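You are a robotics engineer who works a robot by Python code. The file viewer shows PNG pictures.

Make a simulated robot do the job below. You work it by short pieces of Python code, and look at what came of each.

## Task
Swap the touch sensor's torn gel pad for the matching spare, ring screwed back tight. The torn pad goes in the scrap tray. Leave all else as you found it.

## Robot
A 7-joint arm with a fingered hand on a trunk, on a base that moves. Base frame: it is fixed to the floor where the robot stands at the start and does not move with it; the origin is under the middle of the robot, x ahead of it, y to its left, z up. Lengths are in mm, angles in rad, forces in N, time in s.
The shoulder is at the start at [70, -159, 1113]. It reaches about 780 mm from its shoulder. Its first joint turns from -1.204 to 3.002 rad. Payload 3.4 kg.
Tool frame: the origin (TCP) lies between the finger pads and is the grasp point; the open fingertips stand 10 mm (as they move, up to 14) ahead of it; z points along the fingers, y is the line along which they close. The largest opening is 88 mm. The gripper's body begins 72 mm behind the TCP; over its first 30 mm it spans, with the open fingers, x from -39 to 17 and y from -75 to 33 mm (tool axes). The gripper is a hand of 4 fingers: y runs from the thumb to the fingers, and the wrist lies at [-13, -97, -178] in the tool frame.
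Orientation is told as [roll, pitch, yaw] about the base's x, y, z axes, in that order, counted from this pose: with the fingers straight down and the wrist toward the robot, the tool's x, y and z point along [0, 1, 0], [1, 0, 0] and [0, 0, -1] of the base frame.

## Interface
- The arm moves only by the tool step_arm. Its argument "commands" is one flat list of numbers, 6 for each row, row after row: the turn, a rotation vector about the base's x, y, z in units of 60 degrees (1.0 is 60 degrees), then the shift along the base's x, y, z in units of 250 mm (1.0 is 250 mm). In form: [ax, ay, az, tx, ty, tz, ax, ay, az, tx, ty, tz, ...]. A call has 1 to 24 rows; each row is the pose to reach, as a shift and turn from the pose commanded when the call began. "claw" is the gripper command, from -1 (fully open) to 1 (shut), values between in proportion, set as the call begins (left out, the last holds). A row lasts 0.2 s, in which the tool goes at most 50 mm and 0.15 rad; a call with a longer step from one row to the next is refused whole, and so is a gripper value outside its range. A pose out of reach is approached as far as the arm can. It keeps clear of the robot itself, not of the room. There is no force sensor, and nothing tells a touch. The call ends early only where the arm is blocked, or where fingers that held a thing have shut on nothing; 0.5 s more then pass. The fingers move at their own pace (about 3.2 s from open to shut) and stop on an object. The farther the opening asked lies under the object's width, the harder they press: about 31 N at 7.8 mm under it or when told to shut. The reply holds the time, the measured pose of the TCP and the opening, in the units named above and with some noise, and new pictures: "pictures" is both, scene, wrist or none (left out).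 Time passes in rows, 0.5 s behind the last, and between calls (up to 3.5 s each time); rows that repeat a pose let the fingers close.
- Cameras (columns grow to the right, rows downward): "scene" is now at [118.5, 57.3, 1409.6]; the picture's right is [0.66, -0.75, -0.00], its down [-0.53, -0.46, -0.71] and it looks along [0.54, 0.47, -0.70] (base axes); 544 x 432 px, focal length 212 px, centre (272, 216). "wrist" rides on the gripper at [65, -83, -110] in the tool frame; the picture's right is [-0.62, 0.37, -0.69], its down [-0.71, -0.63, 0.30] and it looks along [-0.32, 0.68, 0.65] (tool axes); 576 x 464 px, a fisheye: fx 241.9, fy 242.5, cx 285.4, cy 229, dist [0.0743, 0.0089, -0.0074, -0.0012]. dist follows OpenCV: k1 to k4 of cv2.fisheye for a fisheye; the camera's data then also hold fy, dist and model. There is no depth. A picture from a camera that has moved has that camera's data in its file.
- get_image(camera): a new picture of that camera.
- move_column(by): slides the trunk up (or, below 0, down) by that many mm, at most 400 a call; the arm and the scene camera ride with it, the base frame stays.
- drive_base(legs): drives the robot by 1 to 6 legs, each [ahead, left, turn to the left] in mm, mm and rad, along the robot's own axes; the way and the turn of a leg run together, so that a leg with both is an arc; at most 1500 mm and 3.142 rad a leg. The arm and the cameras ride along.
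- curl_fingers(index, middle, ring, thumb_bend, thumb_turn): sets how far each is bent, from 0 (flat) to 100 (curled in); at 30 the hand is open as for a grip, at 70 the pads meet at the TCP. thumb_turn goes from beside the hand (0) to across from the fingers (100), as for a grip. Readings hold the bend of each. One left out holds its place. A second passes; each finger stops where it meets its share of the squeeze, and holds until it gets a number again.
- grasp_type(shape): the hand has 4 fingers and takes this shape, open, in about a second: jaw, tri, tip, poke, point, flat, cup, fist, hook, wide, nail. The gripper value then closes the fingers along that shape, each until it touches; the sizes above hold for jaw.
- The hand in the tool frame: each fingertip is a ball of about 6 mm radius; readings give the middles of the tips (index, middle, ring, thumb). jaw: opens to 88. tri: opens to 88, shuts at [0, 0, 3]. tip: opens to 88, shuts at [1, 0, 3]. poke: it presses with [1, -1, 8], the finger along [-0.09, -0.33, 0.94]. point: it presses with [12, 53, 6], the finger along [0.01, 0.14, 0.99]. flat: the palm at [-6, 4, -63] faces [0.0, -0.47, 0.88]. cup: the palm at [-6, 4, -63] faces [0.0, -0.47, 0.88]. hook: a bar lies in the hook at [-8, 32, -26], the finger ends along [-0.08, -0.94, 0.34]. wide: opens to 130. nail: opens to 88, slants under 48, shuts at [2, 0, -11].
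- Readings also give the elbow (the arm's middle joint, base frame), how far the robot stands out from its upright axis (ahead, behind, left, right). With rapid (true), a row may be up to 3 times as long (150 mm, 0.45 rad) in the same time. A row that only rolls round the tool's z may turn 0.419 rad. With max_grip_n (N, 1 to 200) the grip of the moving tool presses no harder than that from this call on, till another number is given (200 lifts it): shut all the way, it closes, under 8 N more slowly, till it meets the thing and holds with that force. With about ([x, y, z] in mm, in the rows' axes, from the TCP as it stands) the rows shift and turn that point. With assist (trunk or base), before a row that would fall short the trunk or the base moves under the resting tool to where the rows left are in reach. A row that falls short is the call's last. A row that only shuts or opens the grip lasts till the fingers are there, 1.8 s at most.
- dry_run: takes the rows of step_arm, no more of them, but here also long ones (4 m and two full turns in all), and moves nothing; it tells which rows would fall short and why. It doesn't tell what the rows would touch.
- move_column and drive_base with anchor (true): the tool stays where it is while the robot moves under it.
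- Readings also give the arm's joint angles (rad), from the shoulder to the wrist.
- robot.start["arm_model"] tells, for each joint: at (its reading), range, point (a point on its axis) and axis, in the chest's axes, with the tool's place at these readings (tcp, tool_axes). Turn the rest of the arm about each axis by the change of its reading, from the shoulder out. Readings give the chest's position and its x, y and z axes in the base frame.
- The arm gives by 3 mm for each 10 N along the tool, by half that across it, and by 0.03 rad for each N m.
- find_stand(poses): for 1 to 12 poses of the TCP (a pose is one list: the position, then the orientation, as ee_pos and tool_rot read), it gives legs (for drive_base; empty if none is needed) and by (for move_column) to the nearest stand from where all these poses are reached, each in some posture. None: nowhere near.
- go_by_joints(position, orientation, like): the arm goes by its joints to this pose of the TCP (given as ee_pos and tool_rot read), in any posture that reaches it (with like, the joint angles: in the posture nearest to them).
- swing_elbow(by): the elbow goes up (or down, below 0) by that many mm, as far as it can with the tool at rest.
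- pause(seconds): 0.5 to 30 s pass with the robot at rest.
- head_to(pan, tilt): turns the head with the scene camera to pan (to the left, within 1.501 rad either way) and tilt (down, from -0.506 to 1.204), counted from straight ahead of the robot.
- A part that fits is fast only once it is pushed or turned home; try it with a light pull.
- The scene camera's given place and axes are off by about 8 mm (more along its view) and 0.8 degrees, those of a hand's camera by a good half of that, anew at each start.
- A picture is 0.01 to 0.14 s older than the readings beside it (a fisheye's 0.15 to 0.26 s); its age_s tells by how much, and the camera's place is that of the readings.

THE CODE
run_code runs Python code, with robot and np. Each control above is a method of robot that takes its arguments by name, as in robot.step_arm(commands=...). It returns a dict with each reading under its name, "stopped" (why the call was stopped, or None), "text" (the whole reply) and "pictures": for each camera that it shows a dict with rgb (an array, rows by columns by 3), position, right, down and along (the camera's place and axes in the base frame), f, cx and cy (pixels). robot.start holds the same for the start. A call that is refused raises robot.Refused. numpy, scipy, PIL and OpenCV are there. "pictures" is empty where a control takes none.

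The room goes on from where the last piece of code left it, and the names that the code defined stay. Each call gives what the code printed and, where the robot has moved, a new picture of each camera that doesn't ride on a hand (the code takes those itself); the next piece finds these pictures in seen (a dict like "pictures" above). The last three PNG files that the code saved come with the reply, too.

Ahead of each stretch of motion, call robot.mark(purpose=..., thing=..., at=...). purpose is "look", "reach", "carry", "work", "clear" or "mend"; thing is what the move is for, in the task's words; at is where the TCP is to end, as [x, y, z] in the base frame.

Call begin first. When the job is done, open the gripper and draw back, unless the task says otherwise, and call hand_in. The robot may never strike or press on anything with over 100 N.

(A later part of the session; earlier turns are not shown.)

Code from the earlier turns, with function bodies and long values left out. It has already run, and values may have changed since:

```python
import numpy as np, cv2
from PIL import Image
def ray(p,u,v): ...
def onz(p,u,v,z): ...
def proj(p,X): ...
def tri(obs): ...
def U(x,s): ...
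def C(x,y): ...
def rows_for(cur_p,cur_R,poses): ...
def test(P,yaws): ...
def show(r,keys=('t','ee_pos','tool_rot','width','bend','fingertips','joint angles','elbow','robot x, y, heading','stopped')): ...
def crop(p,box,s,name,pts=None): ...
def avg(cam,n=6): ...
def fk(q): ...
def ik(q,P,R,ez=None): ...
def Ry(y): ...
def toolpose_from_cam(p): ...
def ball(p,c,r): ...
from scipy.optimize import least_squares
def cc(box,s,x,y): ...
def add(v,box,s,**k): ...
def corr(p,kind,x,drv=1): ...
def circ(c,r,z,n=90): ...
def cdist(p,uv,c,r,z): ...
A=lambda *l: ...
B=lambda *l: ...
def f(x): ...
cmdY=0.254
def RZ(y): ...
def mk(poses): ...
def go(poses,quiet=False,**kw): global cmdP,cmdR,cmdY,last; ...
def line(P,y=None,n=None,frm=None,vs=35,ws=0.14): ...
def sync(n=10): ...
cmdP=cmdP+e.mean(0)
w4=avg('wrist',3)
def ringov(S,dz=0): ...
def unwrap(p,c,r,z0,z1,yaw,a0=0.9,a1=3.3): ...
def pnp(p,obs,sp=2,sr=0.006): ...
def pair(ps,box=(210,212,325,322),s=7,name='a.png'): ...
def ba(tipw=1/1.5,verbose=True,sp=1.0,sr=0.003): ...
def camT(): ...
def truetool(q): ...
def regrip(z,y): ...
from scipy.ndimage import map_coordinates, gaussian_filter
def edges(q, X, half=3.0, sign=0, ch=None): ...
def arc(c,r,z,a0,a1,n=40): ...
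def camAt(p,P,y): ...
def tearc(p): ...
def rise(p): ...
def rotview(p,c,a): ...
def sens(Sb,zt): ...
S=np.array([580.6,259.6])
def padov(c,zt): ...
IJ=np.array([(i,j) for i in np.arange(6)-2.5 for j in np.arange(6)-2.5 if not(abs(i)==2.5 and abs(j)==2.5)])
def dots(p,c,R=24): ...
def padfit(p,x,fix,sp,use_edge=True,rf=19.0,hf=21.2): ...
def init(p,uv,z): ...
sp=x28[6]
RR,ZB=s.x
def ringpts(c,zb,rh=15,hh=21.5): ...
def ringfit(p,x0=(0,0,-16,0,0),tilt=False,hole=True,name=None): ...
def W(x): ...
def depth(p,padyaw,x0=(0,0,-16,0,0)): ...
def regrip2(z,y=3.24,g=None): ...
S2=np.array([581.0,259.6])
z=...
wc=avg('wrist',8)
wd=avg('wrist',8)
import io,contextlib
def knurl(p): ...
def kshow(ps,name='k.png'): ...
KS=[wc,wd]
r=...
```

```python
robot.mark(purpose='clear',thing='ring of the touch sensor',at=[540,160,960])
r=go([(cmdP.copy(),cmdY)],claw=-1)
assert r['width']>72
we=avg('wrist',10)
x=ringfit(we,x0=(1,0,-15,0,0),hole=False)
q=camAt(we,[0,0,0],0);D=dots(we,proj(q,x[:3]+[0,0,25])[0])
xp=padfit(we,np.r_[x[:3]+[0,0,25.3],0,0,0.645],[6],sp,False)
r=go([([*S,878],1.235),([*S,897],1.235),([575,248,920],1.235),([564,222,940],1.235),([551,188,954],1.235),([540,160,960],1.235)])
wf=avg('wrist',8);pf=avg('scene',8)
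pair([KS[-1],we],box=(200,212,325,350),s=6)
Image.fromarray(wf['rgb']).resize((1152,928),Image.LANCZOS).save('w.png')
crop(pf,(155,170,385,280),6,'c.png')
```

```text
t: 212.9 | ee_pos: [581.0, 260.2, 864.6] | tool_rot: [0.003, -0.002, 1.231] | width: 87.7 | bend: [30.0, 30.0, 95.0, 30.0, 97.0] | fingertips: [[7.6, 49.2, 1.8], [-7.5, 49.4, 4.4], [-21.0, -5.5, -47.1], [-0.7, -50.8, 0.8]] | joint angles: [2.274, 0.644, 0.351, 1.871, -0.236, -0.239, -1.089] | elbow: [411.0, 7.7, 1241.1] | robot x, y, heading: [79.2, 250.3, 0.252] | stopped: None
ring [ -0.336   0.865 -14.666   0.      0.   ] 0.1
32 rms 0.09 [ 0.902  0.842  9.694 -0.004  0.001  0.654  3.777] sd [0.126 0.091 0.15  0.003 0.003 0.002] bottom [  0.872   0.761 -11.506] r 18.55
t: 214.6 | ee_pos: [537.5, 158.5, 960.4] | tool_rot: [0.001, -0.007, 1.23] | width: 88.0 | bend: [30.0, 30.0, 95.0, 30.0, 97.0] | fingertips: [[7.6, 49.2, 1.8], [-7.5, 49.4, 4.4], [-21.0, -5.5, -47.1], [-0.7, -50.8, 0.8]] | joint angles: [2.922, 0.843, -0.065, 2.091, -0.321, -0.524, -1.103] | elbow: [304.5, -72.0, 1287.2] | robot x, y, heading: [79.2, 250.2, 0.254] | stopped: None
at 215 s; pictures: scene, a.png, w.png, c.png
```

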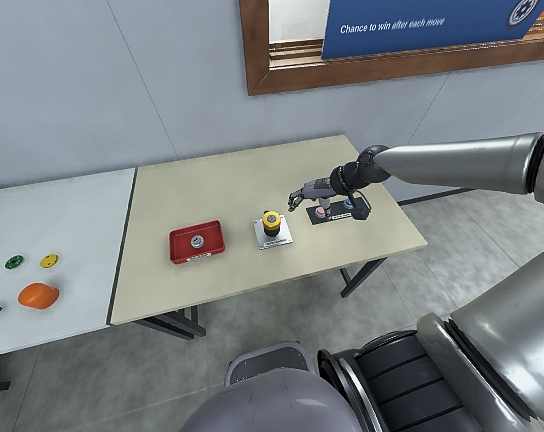

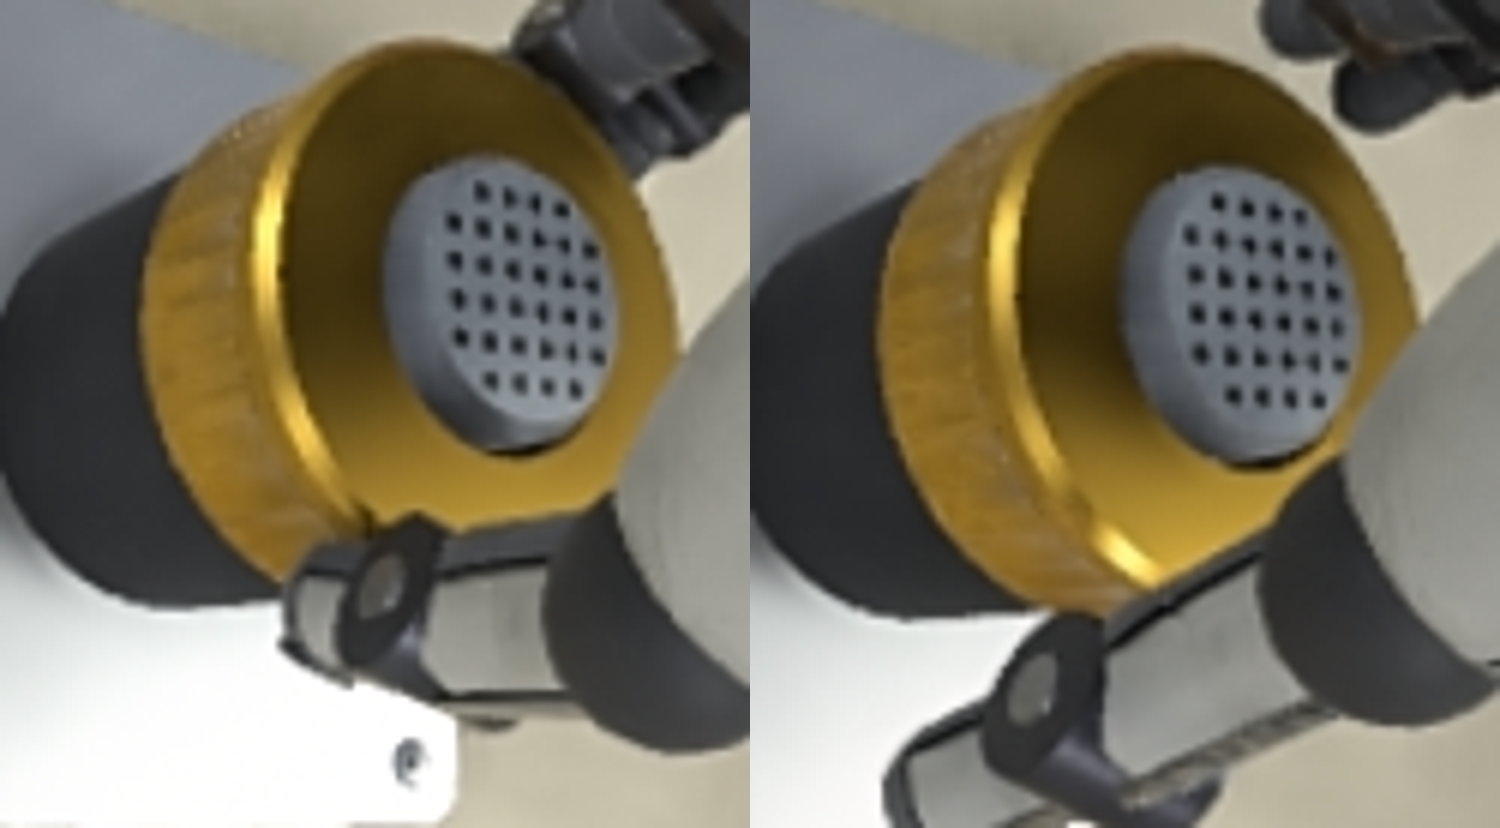

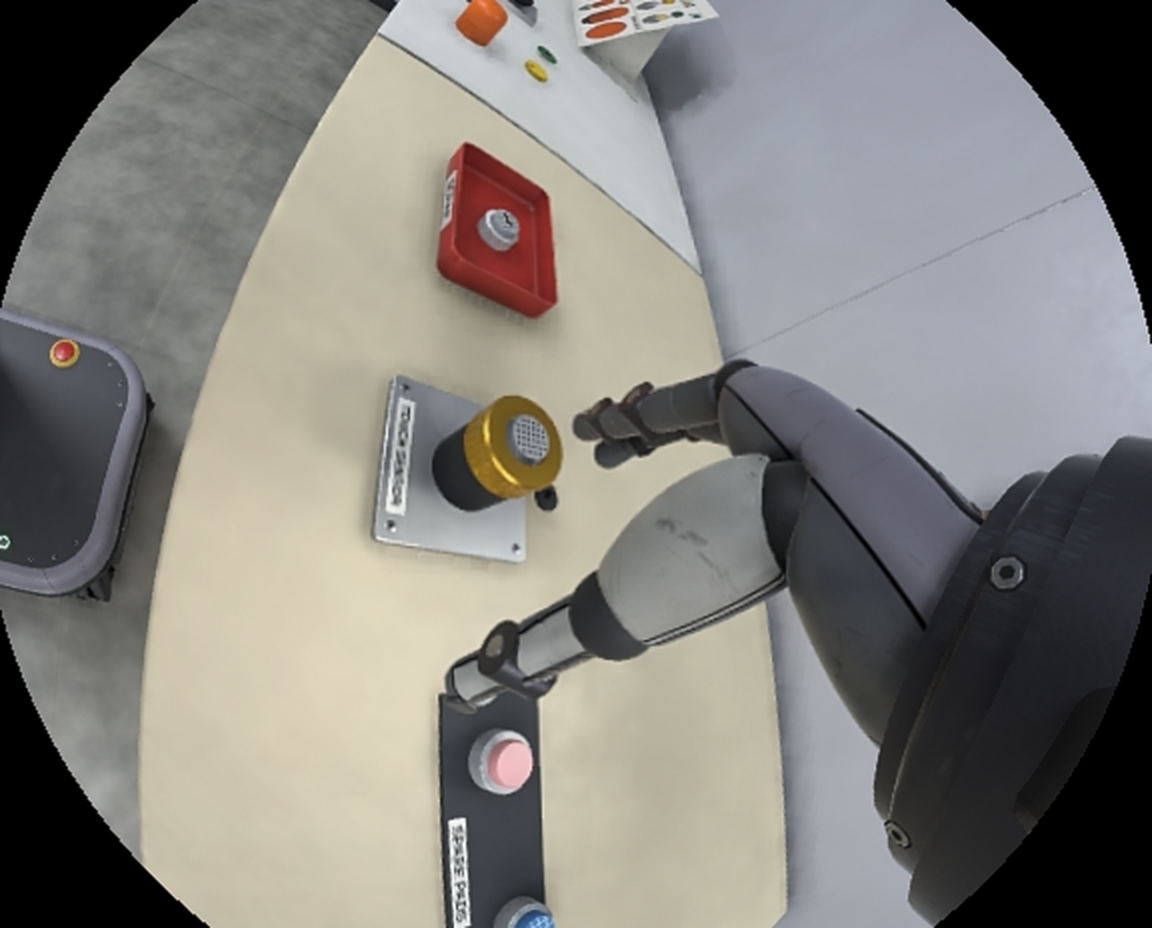

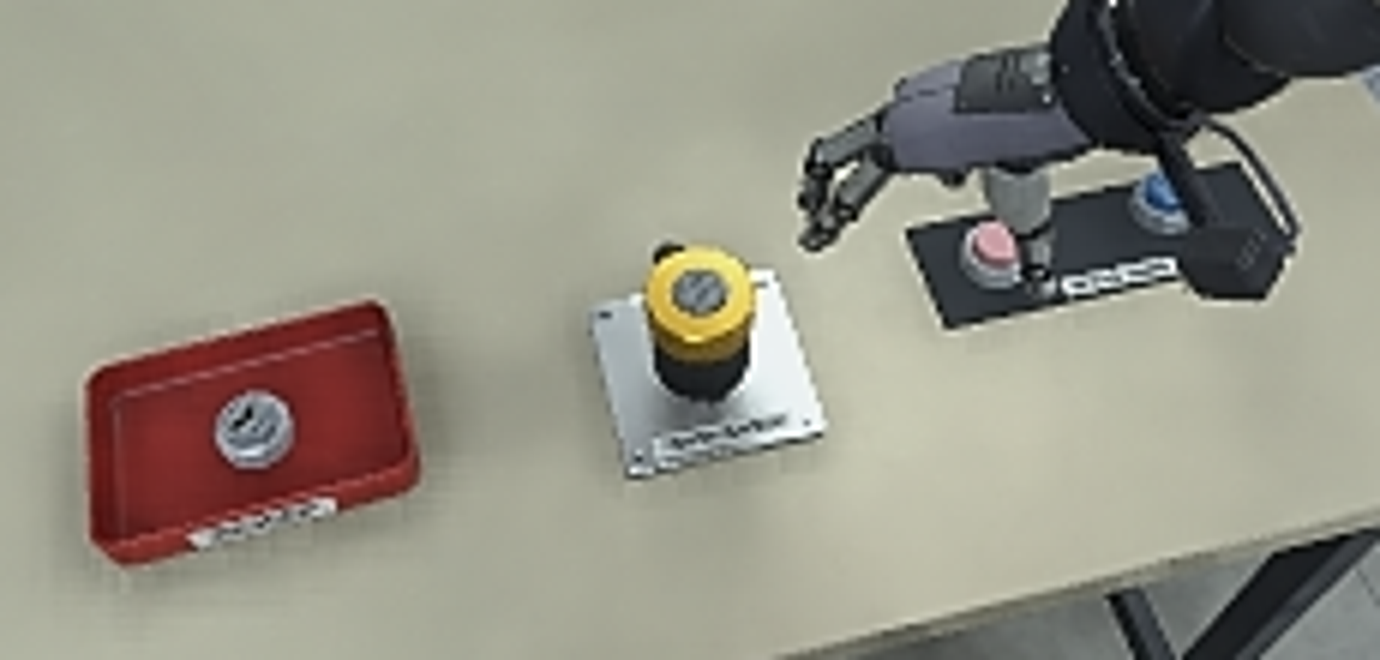

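```python
def depth2(p,a):
    with contextlib.redirect_stdout(io.StringIO()): x=ringfit(p,x0=(1,0,-15,0,0),hole=False)
    q=camAt(p,[0,0,0],0);D=dots(p,proj(q,x[:3]+[0,0,25])[0])
    f=lambda v:np.minimum(np.linalg.norm(proj(q,x[:3]+[v[2]*0.62,v[2]*0.78,v[0]]+np.c_[IJ*sp,np.zeros(32)]@RZ(v[1]).as_matrix().T)[:,None]-D[None],axis=2).min(1),1.0)
    b=min((least_squares(f,[h,a,l],loss='cauchy',f_scale=0.2) for h in (24,25,26) for l in(-.6,0,.6)),key=lambda s:s.cost);print(b.x,(b.fun<0.4).sum())
depth2(w4,0.54);depth2(we,0.654)
```

```text
[25.298  2.107 -0.002] 20
[25.294  0.656  0.719] 32
at 215 s; pictures: none, as the robot has not moved
```

Request:
hand_in()

```text
Handed in.
```

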